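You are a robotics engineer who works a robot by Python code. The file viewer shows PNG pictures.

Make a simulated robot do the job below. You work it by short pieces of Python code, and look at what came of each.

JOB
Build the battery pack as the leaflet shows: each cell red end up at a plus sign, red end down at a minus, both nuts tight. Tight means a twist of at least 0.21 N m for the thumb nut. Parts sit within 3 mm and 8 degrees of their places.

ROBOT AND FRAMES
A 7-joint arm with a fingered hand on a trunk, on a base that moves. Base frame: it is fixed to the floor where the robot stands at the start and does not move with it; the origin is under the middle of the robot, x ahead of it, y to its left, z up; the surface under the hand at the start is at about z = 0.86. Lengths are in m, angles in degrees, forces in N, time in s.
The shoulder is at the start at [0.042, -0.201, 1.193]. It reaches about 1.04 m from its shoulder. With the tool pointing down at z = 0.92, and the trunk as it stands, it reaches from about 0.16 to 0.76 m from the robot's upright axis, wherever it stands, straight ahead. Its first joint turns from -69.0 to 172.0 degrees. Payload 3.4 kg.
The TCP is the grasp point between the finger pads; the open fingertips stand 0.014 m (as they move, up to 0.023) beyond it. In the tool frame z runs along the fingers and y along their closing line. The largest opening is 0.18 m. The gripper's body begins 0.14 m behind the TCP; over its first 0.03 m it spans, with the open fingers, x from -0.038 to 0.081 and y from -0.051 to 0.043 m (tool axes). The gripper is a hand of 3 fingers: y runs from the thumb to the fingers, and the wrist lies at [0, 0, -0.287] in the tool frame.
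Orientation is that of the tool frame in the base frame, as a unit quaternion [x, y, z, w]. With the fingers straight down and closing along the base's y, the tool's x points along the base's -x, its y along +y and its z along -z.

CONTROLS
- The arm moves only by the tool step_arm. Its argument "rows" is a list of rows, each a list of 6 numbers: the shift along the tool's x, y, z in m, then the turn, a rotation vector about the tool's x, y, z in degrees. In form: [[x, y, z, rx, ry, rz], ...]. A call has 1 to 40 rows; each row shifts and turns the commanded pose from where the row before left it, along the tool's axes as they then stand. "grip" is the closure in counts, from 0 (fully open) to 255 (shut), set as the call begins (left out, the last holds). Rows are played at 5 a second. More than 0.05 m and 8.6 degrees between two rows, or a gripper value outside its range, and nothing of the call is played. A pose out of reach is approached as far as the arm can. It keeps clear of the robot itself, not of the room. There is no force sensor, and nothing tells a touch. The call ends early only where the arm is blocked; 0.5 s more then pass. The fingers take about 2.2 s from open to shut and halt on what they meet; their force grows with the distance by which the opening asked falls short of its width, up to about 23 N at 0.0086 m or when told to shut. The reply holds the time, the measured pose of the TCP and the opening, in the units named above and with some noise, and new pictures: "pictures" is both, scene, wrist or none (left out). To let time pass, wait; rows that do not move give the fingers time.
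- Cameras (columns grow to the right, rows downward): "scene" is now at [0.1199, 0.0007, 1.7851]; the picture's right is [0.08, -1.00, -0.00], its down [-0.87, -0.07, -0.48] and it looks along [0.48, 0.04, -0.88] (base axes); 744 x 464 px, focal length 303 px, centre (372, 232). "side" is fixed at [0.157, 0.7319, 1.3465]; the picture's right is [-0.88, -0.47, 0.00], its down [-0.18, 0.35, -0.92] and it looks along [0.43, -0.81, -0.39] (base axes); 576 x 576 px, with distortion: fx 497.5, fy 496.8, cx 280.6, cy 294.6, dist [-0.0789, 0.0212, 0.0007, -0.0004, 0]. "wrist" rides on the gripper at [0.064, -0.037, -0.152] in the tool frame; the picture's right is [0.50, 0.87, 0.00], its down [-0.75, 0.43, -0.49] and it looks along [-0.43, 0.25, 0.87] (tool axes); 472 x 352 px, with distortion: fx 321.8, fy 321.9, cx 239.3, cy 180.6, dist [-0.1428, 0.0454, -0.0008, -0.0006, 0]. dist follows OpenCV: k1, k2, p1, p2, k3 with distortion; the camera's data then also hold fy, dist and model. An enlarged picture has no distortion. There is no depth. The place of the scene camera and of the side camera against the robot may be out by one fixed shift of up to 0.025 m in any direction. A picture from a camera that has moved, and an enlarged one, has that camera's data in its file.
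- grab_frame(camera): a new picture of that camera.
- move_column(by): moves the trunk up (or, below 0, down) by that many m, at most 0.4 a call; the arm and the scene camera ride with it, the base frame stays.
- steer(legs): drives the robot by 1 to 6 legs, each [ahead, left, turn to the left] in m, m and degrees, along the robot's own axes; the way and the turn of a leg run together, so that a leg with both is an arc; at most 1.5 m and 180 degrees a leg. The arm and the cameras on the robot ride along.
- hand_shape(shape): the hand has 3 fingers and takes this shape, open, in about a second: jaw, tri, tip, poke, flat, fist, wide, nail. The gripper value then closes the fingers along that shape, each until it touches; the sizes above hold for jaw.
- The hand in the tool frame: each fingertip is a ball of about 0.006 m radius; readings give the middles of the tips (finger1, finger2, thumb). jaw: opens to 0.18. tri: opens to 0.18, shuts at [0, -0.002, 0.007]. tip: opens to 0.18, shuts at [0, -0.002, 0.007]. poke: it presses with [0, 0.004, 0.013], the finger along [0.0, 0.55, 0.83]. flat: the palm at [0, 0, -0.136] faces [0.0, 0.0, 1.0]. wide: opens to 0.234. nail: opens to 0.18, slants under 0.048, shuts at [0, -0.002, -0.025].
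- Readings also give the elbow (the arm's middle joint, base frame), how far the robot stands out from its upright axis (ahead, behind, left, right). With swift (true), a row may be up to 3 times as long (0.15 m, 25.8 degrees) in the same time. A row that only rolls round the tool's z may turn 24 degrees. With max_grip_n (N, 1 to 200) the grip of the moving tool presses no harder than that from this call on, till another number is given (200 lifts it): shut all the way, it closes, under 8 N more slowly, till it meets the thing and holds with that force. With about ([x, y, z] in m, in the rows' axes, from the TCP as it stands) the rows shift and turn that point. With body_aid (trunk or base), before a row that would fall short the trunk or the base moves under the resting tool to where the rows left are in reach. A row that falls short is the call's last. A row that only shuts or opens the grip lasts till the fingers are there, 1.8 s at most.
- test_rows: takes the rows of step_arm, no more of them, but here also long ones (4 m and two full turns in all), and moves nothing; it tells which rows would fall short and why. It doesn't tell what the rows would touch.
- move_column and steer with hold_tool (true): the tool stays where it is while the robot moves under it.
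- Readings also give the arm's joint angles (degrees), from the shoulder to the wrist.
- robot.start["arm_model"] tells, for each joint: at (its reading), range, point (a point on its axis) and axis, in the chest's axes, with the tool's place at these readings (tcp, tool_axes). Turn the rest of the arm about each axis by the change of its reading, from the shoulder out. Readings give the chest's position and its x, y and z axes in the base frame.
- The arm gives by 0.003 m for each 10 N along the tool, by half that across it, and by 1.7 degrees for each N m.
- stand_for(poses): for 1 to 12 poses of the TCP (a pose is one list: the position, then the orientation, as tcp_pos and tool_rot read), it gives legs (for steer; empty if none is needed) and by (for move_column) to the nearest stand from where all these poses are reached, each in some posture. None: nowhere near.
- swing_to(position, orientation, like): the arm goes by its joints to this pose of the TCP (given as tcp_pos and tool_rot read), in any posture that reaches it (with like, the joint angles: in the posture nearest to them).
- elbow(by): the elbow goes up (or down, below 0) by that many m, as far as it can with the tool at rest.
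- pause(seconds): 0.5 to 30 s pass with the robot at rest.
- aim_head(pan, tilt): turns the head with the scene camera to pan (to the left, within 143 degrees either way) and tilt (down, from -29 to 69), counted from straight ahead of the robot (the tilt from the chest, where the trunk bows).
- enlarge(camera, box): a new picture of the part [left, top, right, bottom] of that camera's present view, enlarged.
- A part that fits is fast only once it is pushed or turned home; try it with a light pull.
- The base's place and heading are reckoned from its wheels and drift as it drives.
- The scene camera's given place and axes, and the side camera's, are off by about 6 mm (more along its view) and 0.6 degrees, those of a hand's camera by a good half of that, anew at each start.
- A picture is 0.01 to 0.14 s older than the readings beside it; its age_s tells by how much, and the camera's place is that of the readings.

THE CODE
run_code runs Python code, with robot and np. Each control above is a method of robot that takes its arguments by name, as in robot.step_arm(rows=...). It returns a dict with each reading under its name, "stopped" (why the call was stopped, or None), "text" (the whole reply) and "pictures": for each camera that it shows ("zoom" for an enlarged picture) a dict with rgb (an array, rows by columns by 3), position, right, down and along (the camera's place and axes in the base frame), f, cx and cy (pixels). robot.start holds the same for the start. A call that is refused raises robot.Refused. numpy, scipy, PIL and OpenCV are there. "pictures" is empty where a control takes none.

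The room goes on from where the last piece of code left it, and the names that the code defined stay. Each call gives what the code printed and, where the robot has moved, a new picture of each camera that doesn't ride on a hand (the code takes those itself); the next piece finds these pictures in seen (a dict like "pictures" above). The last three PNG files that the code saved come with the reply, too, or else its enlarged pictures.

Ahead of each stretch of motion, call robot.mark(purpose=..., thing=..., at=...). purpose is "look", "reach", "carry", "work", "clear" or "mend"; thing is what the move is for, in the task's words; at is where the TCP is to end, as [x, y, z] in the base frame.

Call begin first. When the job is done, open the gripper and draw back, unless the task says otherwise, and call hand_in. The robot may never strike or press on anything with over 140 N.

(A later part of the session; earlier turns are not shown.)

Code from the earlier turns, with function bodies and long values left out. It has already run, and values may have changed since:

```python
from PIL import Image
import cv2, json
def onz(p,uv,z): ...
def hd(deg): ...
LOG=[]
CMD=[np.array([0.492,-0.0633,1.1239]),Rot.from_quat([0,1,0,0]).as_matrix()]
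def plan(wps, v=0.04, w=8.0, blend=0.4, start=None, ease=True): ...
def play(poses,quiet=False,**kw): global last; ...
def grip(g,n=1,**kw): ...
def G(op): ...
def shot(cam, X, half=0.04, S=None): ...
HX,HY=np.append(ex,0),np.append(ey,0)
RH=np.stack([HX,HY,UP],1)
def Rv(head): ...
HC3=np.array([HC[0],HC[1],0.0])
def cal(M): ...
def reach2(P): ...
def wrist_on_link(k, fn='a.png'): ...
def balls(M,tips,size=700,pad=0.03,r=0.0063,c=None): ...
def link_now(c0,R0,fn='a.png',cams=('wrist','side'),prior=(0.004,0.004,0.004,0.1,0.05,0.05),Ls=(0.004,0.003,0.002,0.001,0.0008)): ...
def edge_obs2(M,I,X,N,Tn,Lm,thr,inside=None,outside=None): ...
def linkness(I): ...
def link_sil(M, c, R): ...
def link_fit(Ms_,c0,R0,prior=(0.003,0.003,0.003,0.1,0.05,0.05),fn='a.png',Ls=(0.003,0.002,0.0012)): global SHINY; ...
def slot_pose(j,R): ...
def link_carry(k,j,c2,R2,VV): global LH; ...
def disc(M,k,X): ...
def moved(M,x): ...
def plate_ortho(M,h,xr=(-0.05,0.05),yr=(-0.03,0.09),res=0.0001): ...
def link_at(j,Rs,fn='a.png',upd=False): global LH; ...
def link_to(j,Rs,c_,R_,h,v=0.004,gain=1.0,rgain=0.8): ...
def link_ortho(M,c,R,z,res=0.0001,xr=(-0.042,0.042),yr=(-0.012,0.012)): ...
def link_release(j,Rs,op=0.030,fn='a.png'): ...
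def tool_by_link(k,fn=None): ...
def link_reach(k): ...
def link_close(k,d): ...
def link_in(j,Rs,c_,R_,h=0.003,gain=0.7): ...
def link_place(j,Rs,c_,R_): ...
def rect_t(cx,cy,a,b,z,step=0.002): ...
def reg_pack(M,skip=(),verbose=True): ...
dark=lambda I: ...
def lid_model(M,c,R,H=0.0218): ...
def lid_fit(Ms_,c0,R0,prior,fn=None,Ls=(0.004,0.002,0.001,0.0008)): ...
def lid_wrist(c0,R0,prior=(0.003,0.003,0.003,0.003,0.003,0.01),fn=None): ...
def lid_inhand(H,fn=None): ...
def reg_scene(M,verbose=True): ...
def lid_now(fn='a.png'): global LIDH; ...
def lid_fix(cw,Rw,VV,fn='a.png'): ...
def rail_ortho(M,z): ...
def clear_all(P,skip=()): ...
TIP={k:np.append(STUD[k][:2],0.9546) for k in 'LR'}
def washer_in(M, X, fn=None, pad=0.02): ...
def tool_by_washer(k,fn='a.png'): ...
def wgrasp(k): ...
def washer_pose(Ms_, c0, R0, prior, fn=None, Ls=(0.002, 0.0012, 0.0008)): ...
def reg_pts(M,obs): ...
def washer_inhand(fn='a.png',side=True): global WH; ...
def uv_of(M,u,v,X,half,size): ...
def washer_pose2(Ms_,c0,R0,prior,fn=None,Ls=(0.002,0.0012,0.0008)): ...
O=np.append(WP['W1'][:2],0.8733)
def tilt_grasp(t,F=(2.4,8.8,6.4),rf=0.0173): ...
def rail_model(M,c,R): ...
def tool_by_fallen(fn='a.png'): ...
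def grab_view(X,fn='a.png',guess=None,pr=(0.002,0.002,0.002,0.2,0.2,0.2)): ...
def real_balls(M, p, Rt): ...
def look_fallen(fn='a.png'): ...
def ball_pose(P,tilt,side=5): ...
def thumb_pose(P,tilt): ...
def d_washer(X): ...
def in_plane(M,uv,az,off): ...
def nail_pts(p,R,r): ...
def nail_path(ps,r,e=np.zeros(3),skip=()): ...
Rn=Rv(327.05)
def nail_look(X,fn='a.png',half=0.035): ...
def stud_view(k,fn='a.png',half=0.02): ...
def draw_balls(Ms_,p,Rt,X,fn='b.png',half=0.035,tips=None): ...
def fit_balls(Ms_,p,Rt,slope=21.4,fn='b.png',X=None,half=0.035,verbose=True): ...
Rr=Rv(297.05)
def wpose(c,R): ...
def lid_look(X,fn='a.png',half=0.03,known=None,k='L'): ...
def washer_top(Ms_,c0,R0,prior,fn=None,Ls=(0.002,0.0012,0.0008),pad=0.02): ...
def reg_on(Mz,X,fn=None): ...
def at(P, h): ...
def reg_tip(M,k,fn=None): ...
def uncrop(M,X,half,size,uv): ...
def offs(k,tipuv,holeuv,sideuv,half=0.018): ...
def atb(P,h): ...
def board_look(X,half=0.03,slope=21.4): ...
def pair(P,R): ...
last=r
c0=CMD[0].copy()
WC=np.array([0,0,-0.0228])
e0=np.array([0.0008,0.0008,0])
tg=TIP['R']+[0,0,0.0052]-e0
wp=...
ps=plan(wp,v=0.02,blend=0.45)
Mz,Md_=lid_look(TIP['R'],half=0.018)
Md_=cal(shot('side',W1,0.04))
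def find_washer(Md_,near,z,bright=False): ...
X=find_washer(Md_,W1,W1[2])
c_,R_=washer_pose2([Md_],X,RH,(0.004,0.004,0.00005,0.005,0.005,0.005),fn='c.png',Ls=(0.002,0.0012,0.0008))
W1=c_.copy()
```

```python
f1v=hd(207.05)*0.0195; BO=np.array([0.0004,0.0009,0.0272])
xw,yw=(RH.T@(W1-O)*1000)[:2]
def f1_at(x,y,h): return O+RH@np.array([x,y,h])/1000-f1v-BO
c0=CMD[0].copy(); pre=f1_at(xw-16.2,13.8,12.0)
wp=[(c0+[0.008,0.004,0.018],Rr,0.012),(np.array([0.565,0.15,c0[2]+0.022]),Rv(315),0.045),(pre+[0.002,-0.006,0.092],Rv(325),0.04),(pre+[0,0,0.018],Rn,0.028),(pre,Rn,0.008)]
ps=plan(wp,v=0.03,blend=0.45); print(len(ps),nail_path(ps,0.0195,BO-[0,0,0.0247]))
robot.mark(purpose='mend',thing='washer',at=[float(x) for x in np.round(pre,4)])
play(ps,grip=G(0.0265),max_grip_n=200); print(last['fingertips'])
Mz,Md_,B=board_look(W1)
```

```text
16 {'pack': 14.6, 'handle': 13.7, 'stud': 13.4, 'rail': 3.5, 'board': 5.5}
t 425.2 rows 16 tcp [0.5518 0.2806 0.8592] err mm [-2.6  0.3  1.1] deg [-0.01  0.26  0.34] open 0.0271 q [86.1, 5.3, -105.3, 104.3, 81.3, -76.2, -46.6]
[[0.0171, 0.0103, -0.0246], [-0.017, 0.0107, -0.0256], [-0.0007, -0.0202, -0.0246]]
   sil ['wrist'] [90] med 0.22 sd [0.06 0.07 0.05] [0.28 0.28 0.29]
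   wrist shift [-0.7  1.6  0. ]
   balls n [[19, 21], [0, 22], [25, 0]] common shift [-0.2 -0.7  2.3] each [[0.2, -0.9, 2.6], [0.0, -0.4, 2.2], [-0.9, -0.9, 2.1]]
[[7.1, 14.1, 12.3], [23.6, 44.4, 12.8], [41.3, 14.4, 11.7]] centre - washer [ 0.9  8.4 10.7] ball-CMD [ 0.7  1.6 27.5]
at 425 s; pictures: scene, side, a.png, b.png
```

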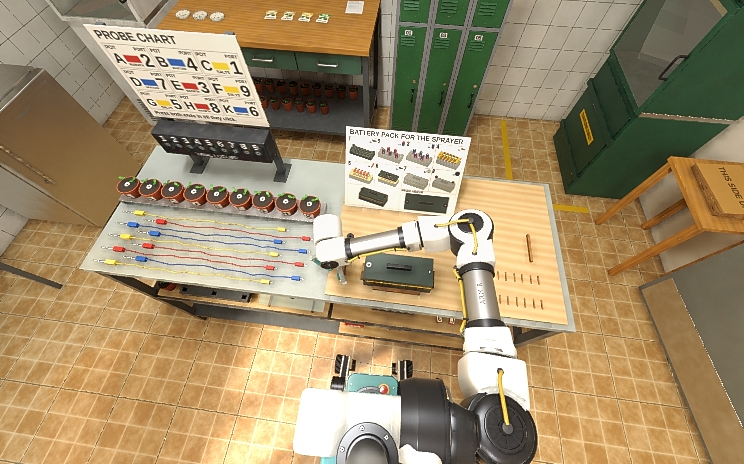

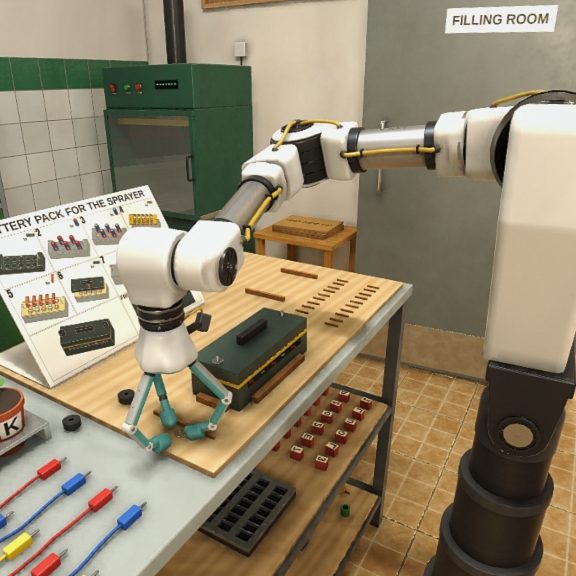

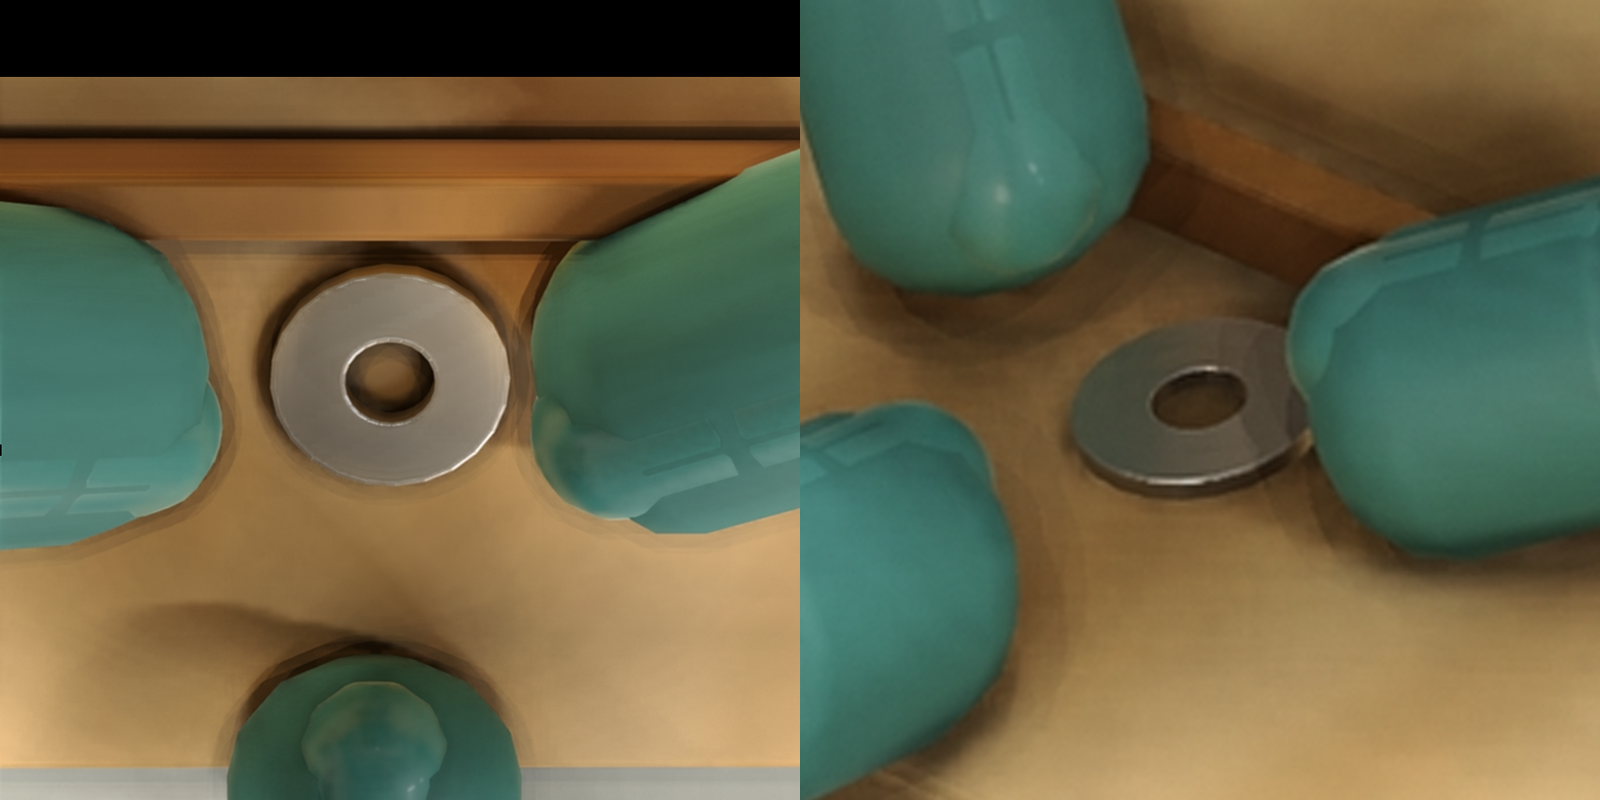

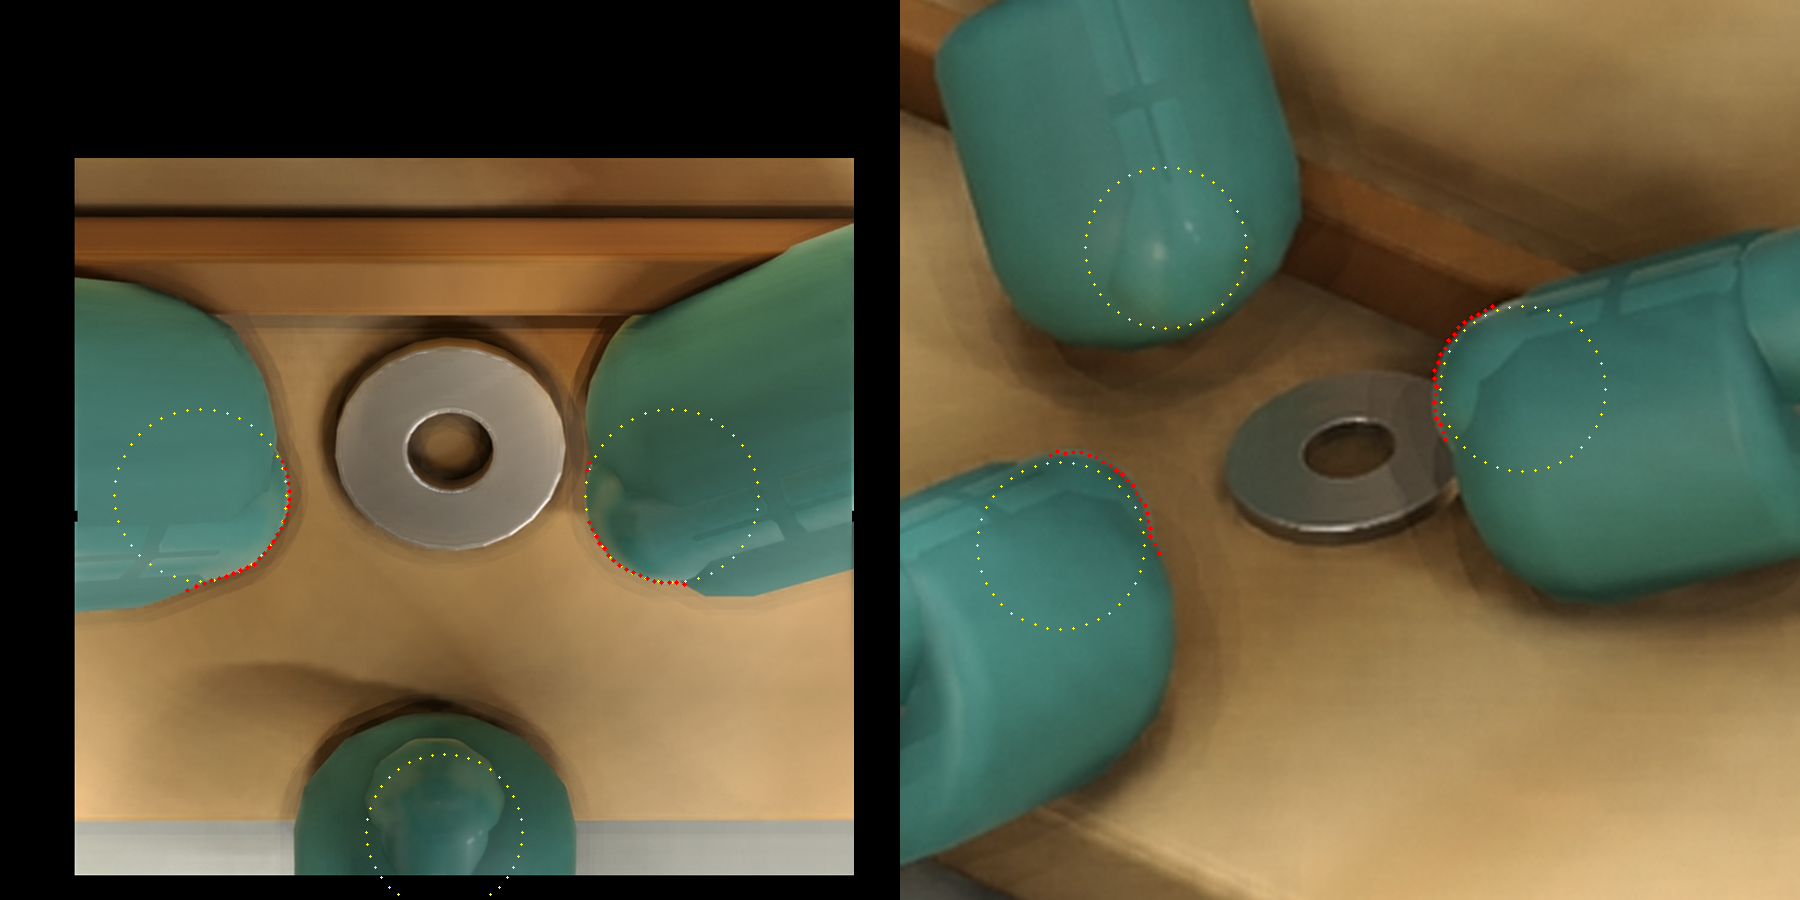

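```python
c0=CMD[0].copy(); a=c0+RH@[-0.0005,-0.0010,-0.0060]
ps=[(c0+(a-c0)*0.5,Rn),(a,Rn)]+[(a+HX*s,Rn) for s in (0.0025,0.0055,0.0085,0.011)]
robot.mark(purpose='mend',thing='washer',at=[float(x) for x in np.round(a+RH@[0.032,0.008,0],4)])
play(ps); print(last['fingertips'])
X=W1+RH@[0.008,0.001,0]; Mz,Md_=lid_look(X,half=0.03)
X=find_washer(Mz,X,W1[2]) if False else X
```

```text
t 426.9 rows 6 tcp [0.5599 0.2807 0.8539] err mm [-4.9  1.9  1.8] deg [-0.11  0.2   0.08] open 0.0261 q [85.6, 5.1, -105.4, 102.5, 81.2, -75.9, -48.0]
[[0.0169, 0.0109, -0.0249], [-0.017, 0.0107, -0.0256], [-0.0004, -0.0177, -0.0254]]
at 427 s; pictures: scene, side, a.png
```

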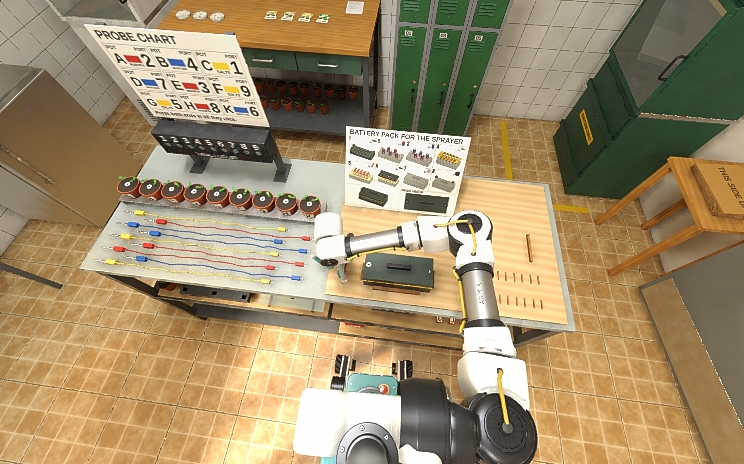

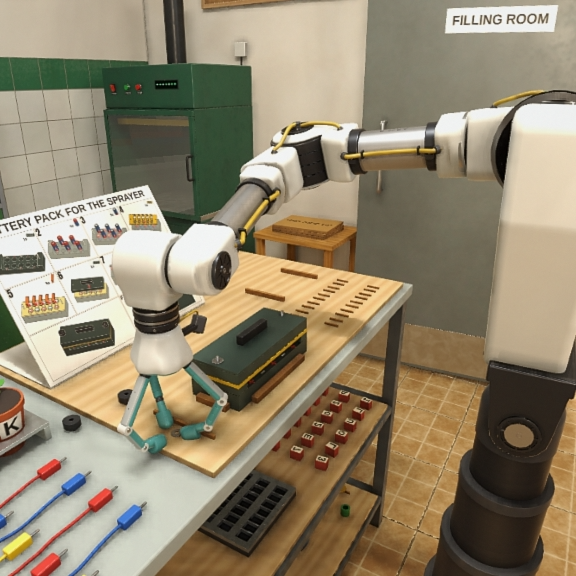

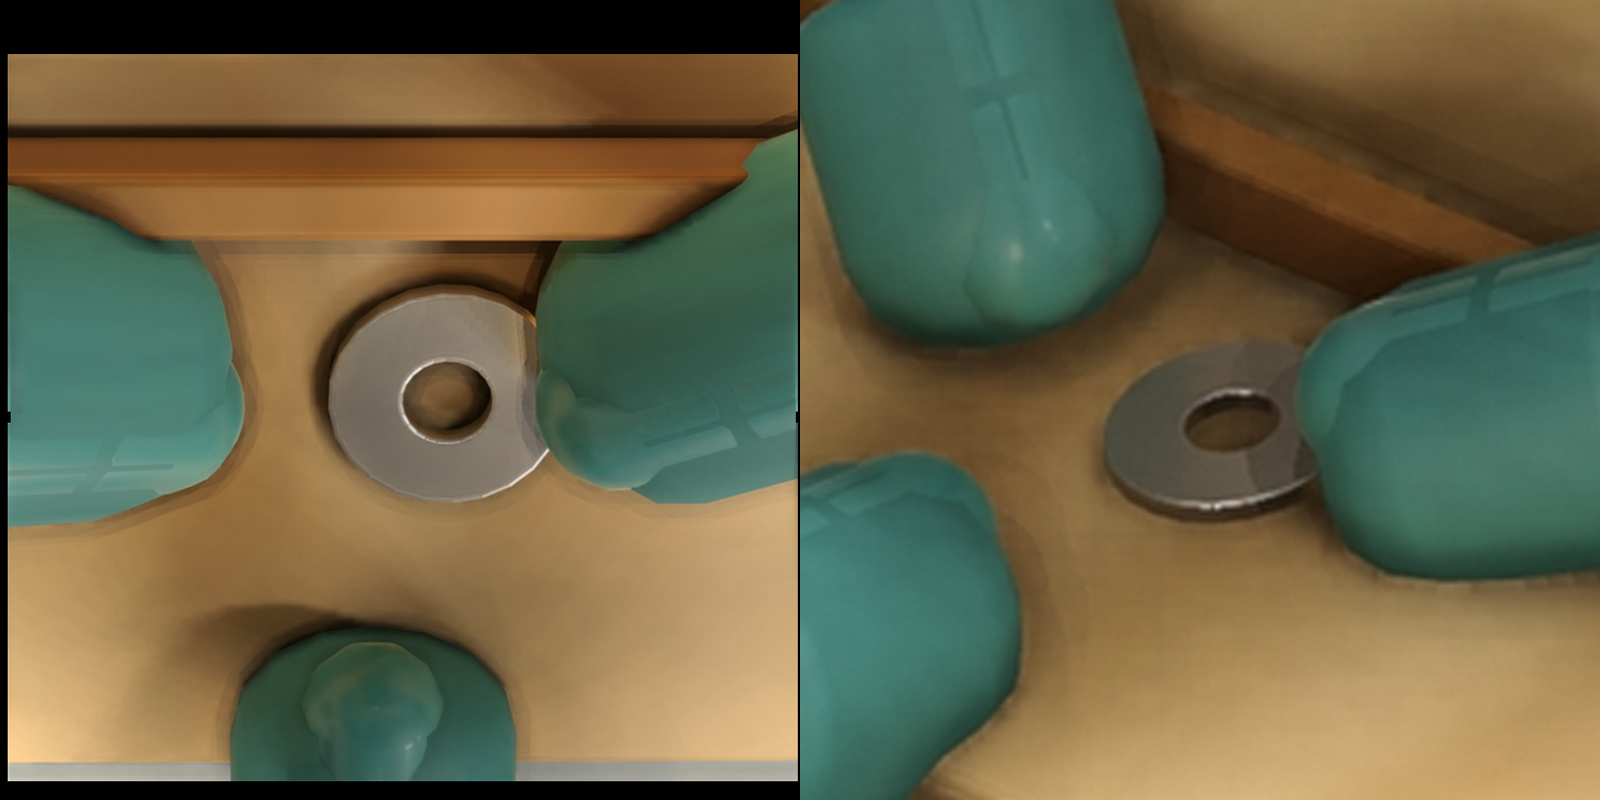

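```python
c_,R_=washer_pose2([Md_],W1+RH@[0.0045,0.0016,0],RH,(0.004,0.004,0.00005,0.005,0.005,0.005),Ls=(0.002,0.0012,0.0008)); print(np.round(RH.T@(c_-O)*1000,2)); W1=c_.copy()
Mz,Md_,B=board_look(W1)
a=CMD[0].copy()
ps=[(a+RH@np.array(s+[0])/1000,Rn) for s in ([3,0.1],[7,0.5],[11,1.3],[15,2.4],[19,3.7],[22,4.8])]
play(ps); print(last['fingertips'])
X=W1+RH@[0.021,0.008,0]; Mz,Md_=lid_look(X,half=0.03)
```

```text
sil ['side'] [71] med 0.13 sd [0.09 0.09 0.05] [0.27 0.27 0.29]
[27.51 17.62  1.6 ]
   sil ['wrist'] [78] med 0.19 sd [0.07 0.07 0.05] [0.28 0.28 0.29]
   wrist shift [0.  0.7 0. ]
   balls n [[18, 21], [0, 22], [26, 0]] common shift [-0.  -0.7  1.6] each [[-0.2, -0.8, 1.9], [0.1, -0.4, 1.5], [0.0, -1.0, 1.5]]
[[15.1, 14.7, 7.2], [32.5, 44.3, 7.4], [48.7, 15.2, 7.1]] centre - washer [4.6 7.1 5.6] ball-CMD [-1.6  3.2 28.4]
t 428.7 rows 6 tcp [0.5807 0.2818 0.8551] err mm [-6.3 -0.6  3. ] deg [0.   0.   0.18] open 0.0264 q [85.9, 4.3, -105.5, 98.5, 82.4, -75.3, -51.5]
[[0.0172, 0.0104, -0.0238], [-0.017, 0.0107, -0.0256], [0.0002, -0.019, -0.0251]]
at 429 s; pictures: scene, side, b.png, a.png
```

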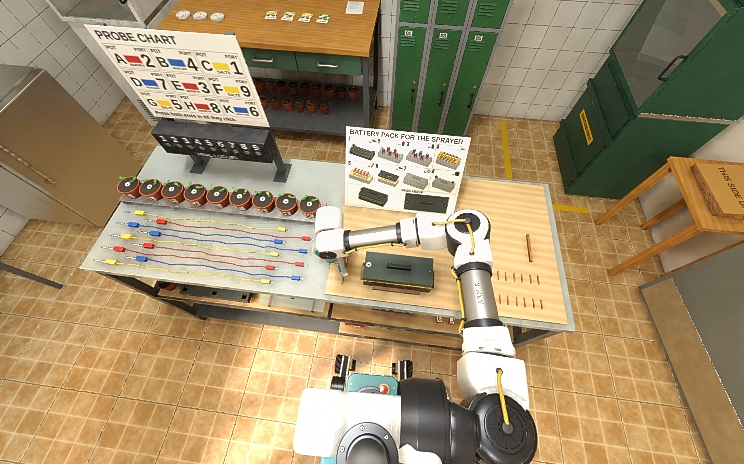

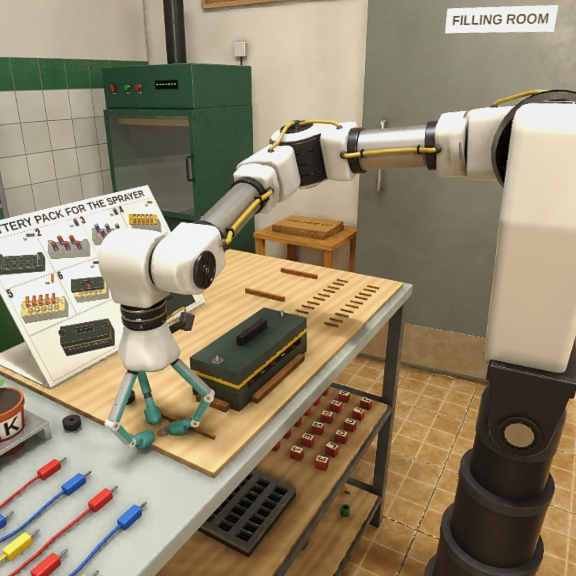

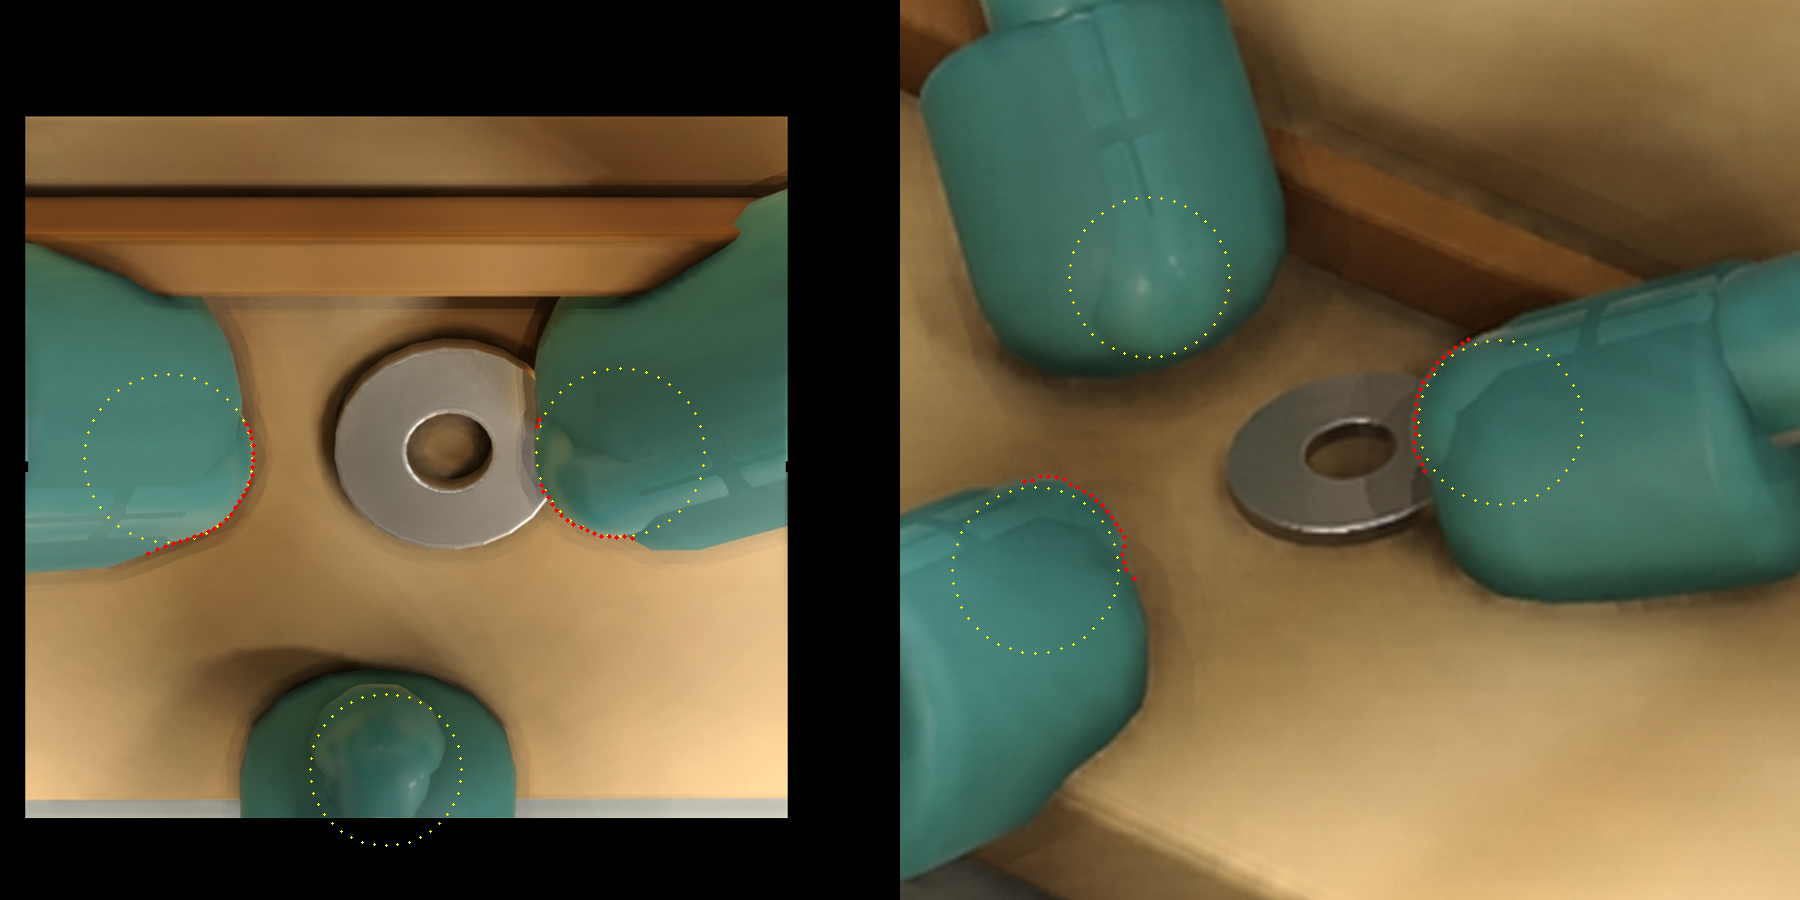

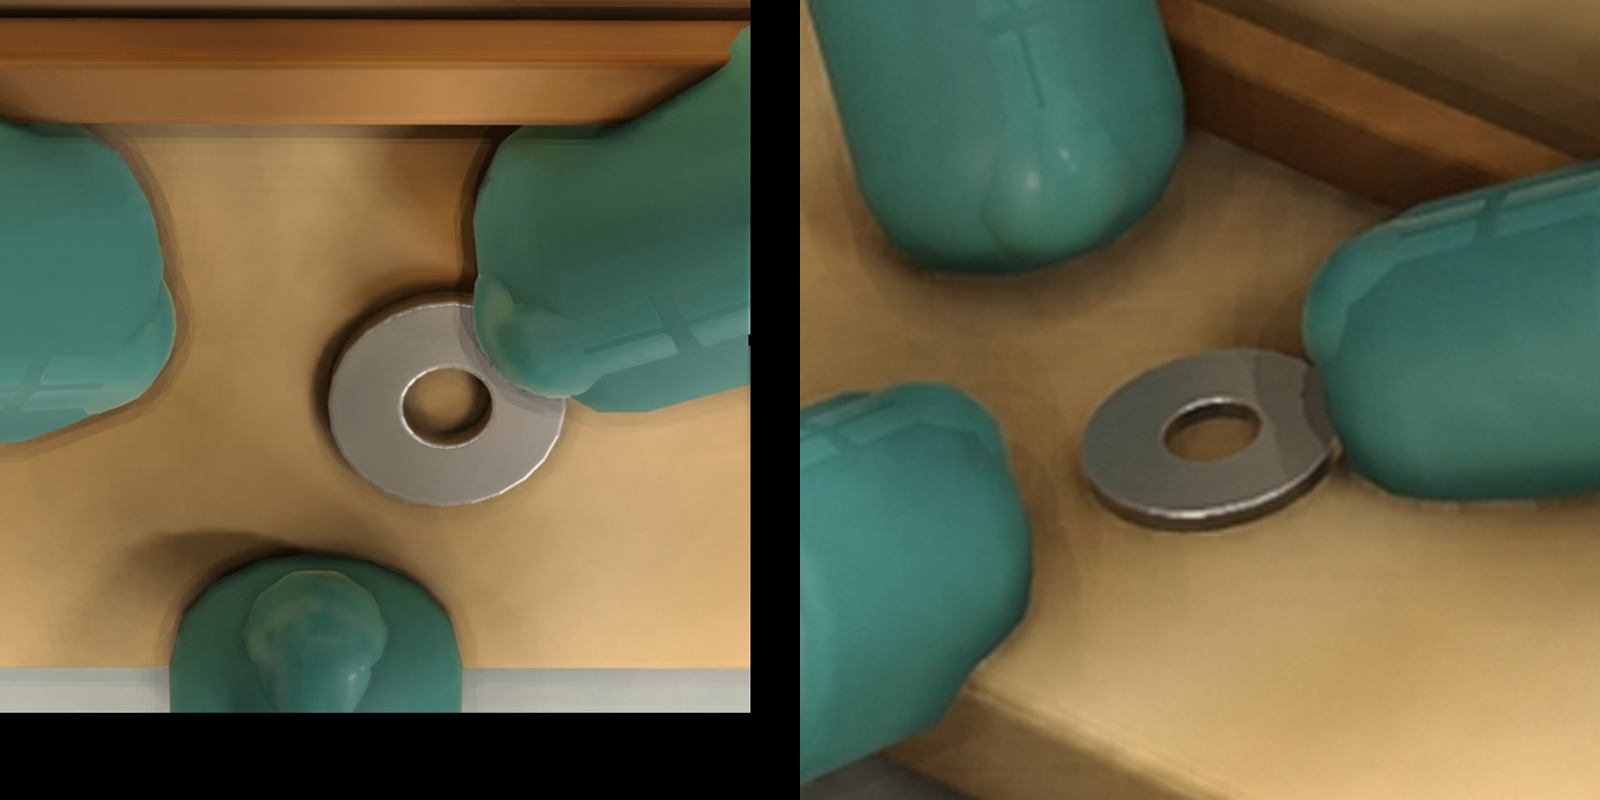

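```python
c_,R_=washer_pose2([Md_],O+RH@[0.0457,0.028,0.0016],RH,(0.004,0.004,0.00005,0.005,0.005,0.005),fn='c.png',Ls=(0.003,0.002,0.0012,0.0008)); print(np.round(RH.T@(c_-O)*1000,2)); W1=c_.copy()
Mz,Md_,B=board_look(W1)
```

```text
sil ['side'] [79] med 0.17 sd [0.08 0.09 0.05] [0.26 0.26 0.29]
[45.4  27.71  1.6 ]
   sil ['wrist'] [72] med 0.13 sd [0.07 0.08 0.05] [0.28 0.28 0.29]
   wrist shift [-0.   1.1  0. ]
   balls n [[21, 21], [0, 23], [25, 0]] common shift [ 0.1 -0.3  2.1] each [[0.7, -0.6, 2.6], [-0.2, -0.1, 1.7], [-0.3, -0.3, 2.1]]
[[37.9, 16.7, 6.7], [53.8, 47.1, 7.5], [70.8, 17.2, 7.4]] centre - washer [ 8.8 -0.7  5.6] ball-CMD [-1.7  0.6 28.4]
at 429 s; pictures: c.png, a.png, b.png
```

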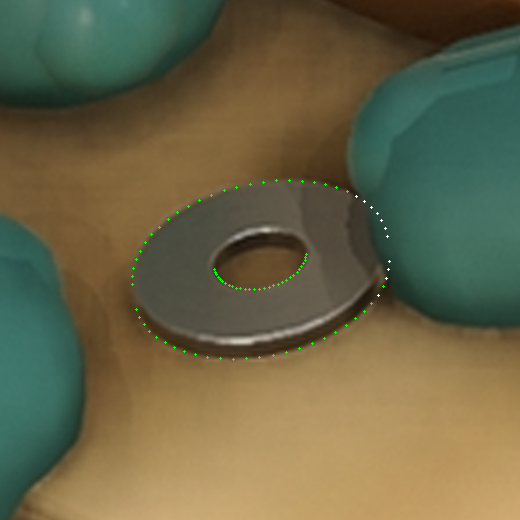

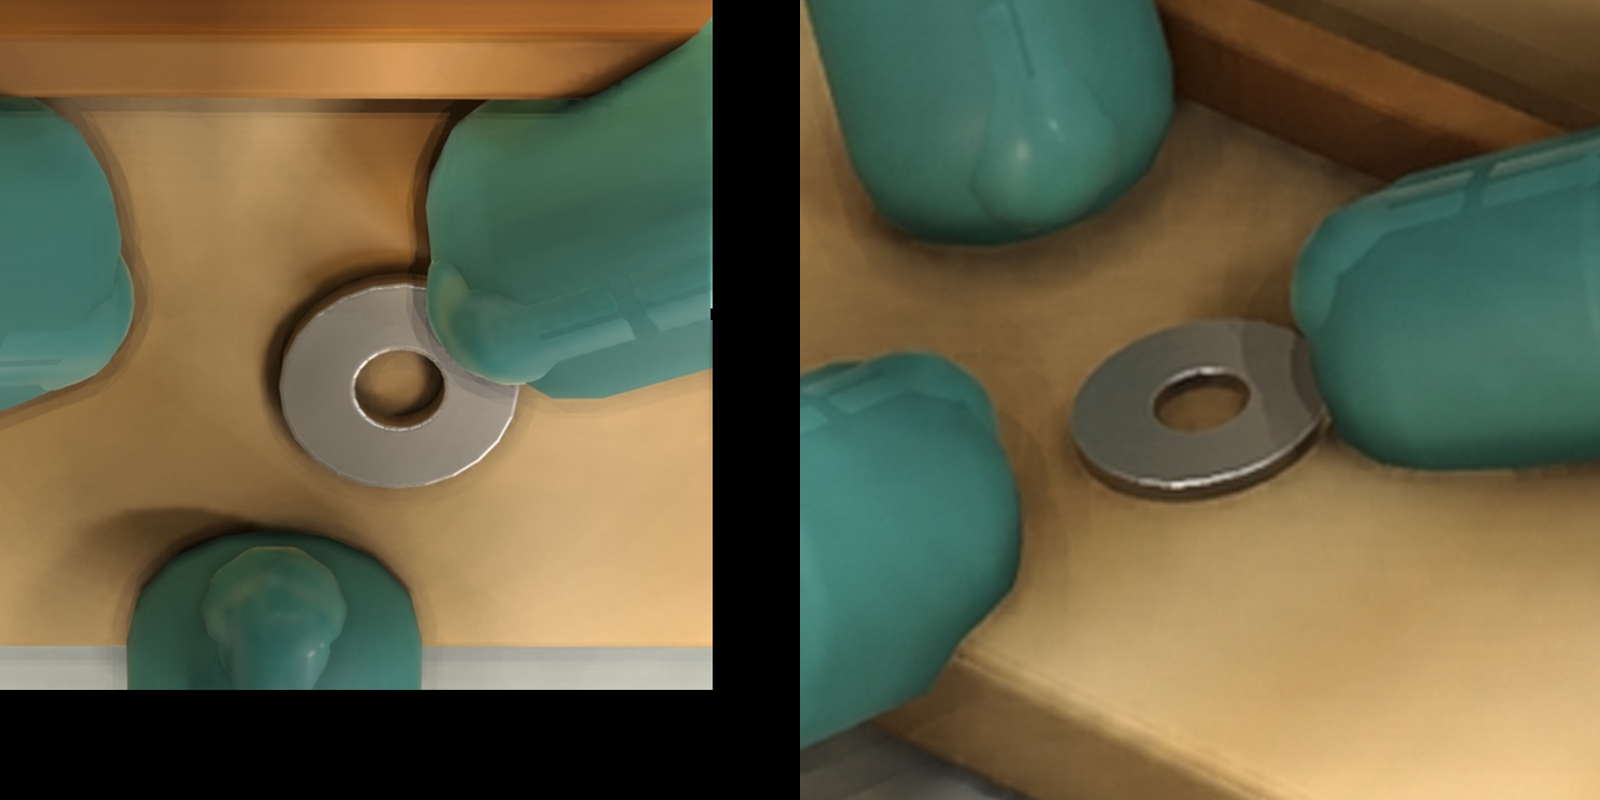

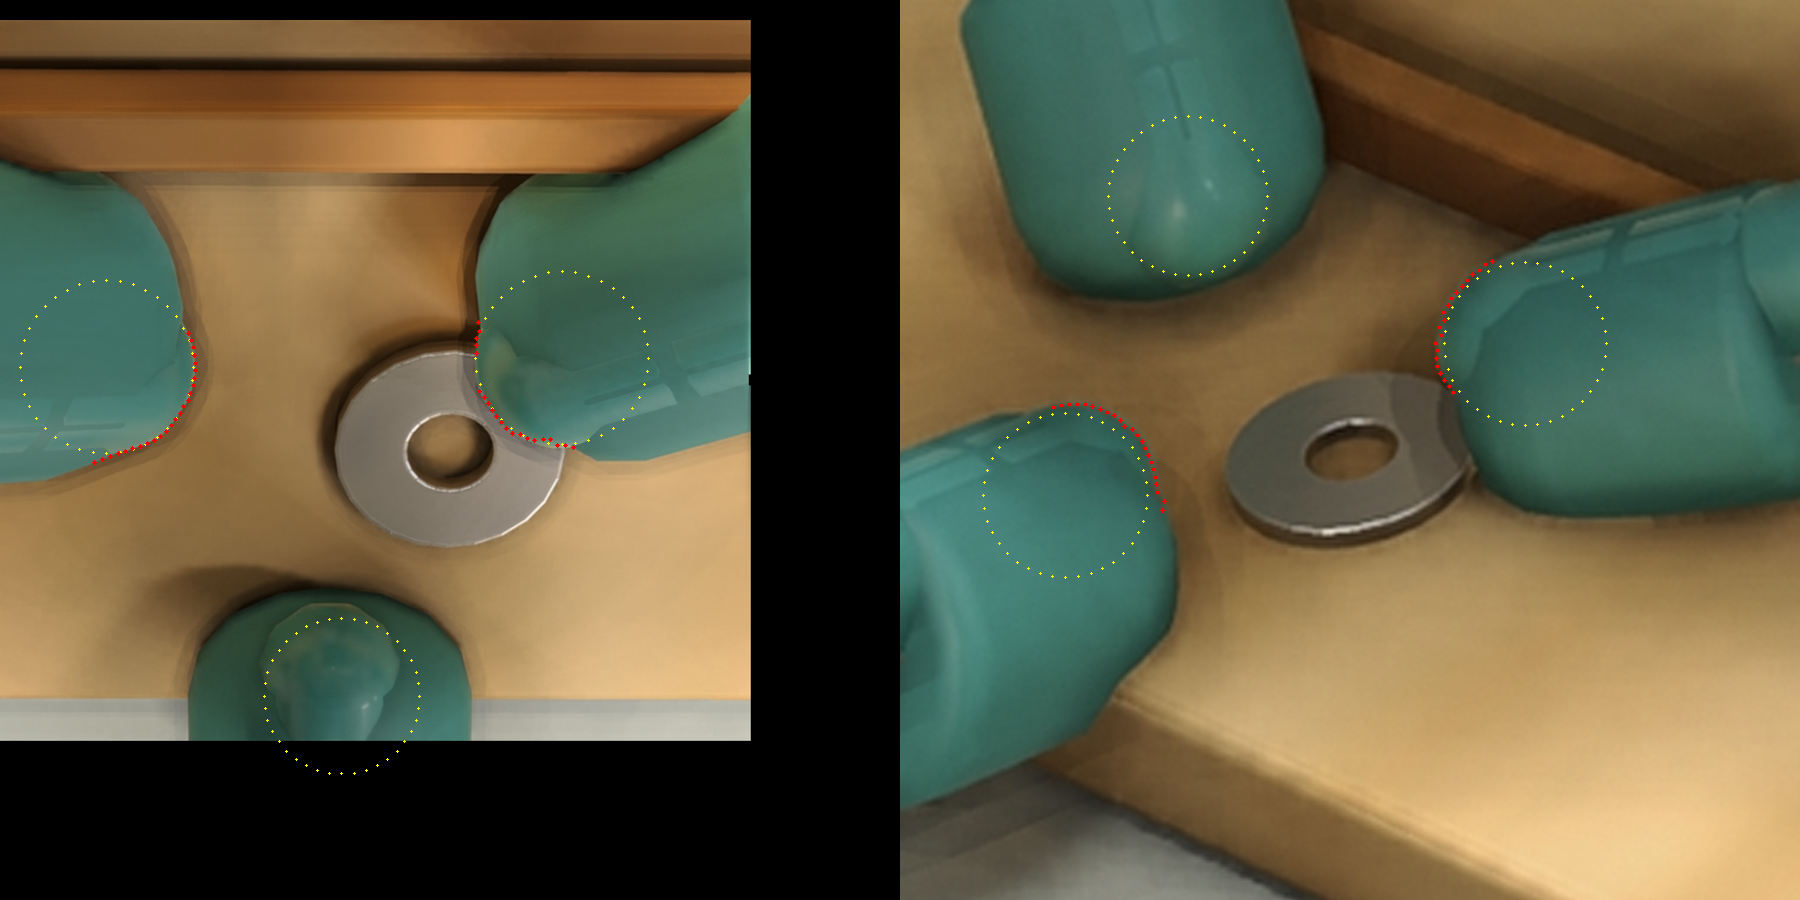

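```python
c0=CMD[0].copy(); d=RH@[-0.0112,0.0004,0]
robot.mark(purpose='reach',thing='washer',at=[float(x) for x in np.round(c0+d,4)])
play([(c0+d*0.2+[0,0,0.002],Rn),(c0+d*0.65+[0,0,0.003],Rn),(c0+d+[0,0,0.002],Rn),(c0+d+[0,0,-0.0005],Rn)]); print(last['fingertips'])
Mz,Md_,B=board_look(W1,half=0.022)
```

```text
t 430.5 rows 4 tcp [0.5735 0.2813 0.8547] err mm [-2.4 -2.1  3.1] deg [-0.1  -0.05  0.18] open 0.0287 q [85.9, 4.5, -105.5, 100.3, 81.8, -75.5, -49.9]
[[0.0173, 0.0094, -0.025], [-0.017, 0.0107, -0.0256], [-0.0004, -0.0219, -0.0238]]
   sil ['wrist'] [81] med 0.18 sd [0.06 0.08 0.05] [0.28 0.28 0.29]
   wrist shift [-0.4  1.4  0. ]
   balls n [[22, 21], [0, 23], [25, 0]] common shift [0.  0.  1.1] each [[-0.2, 0.2, 1.3], [0.1, 0.1, 1.1], [0.1, -0.3, 1.0]]
[[29.4, 16.6, 7.8], [45.6, 46.9, 8.2], [65.6, 16.0, 6.4]] centre - washer [ 1.5 -1.2  5.9] ball-CMD [ 2.1 -0.4 29.2]
at 430 s; pictures: scene, side, a.png, b.png
```

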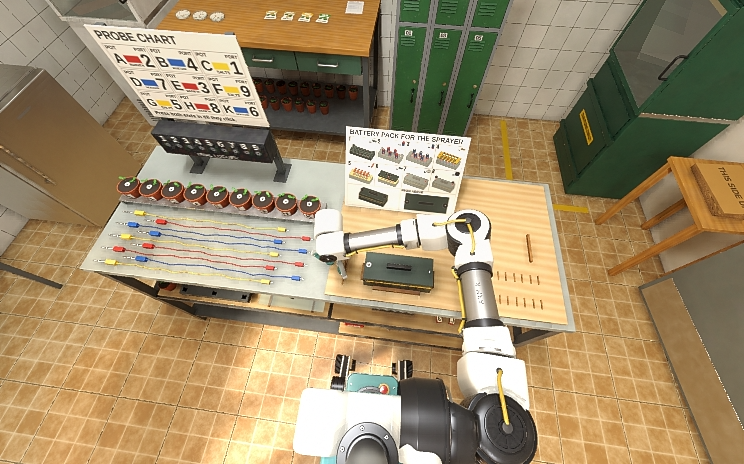

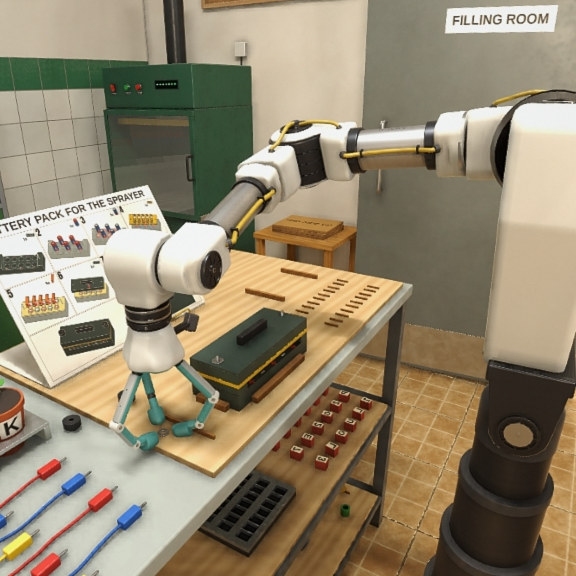

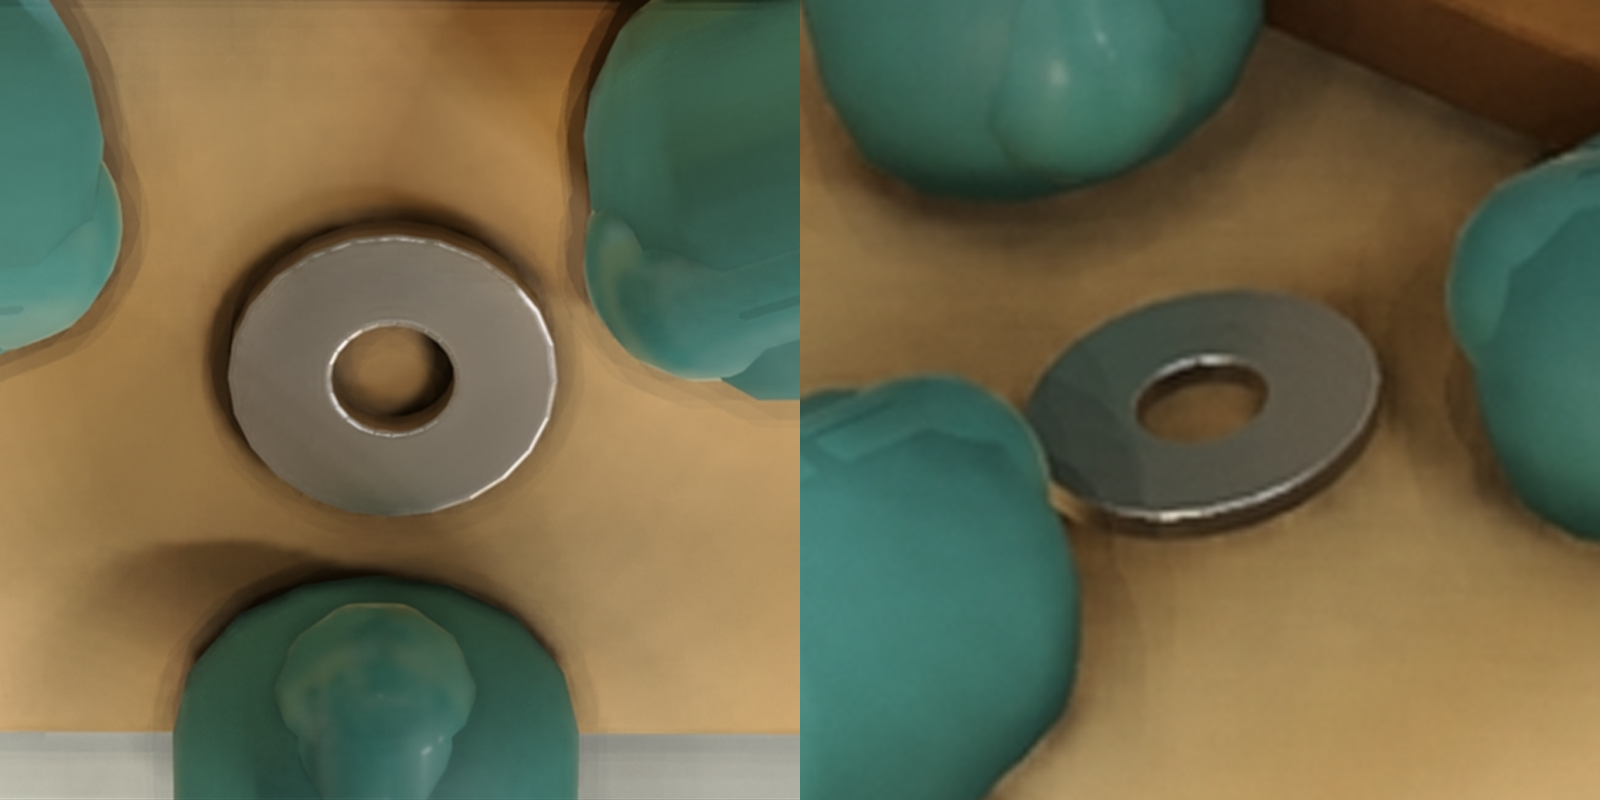

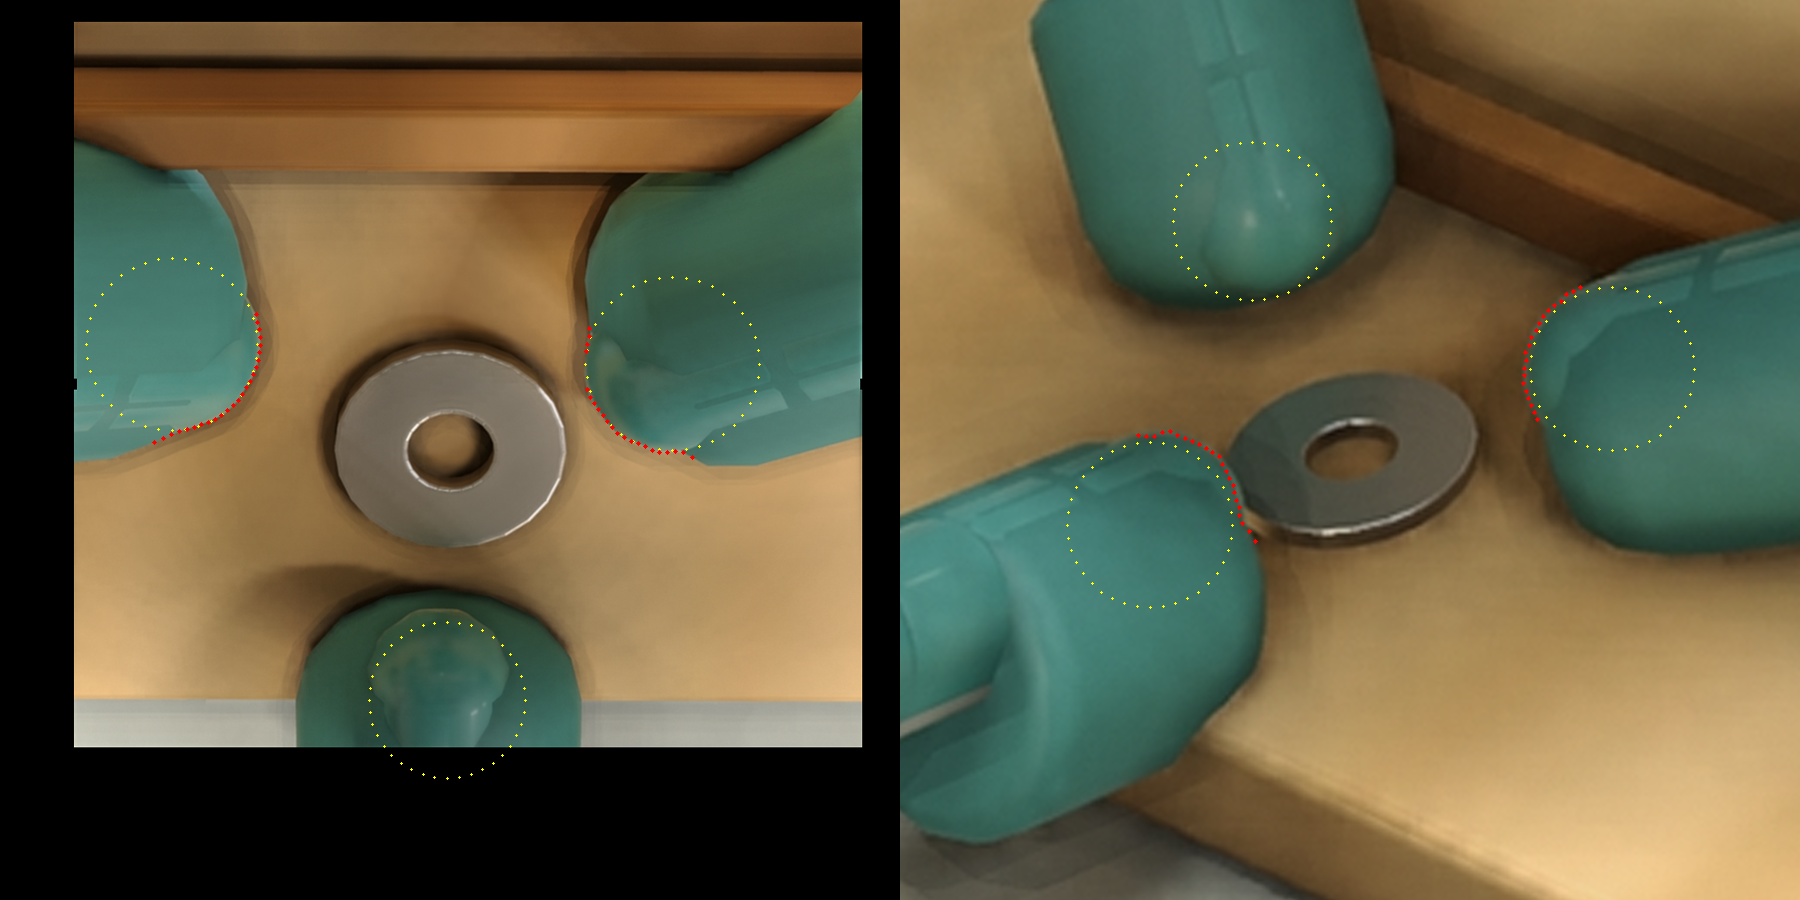

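```python
grip(G(0.0095),max_grip_n=3); print(last['fingertips'])
Mz,Md_=lid_look(W1+RH@[0.0008,-0.001,0],half=0.018)
```

```text
t 431.8 rows 1 tcp [0.5718 0.2815 0.8532] err mm [-4.1 -1.9  1.6] deg [0.09 0.31 0.18] open 0.0144 q [85.8, 4.6, -105.6, 100.3, 81.8, -75.4, -49.8]
[[0.0101, 0.005, -0.0266], [-0.0103, 0.0048, -0.025], [-0.0006, -0.0121, -0.0258]]
at 432 s; pictures: scene, side, a.png
```

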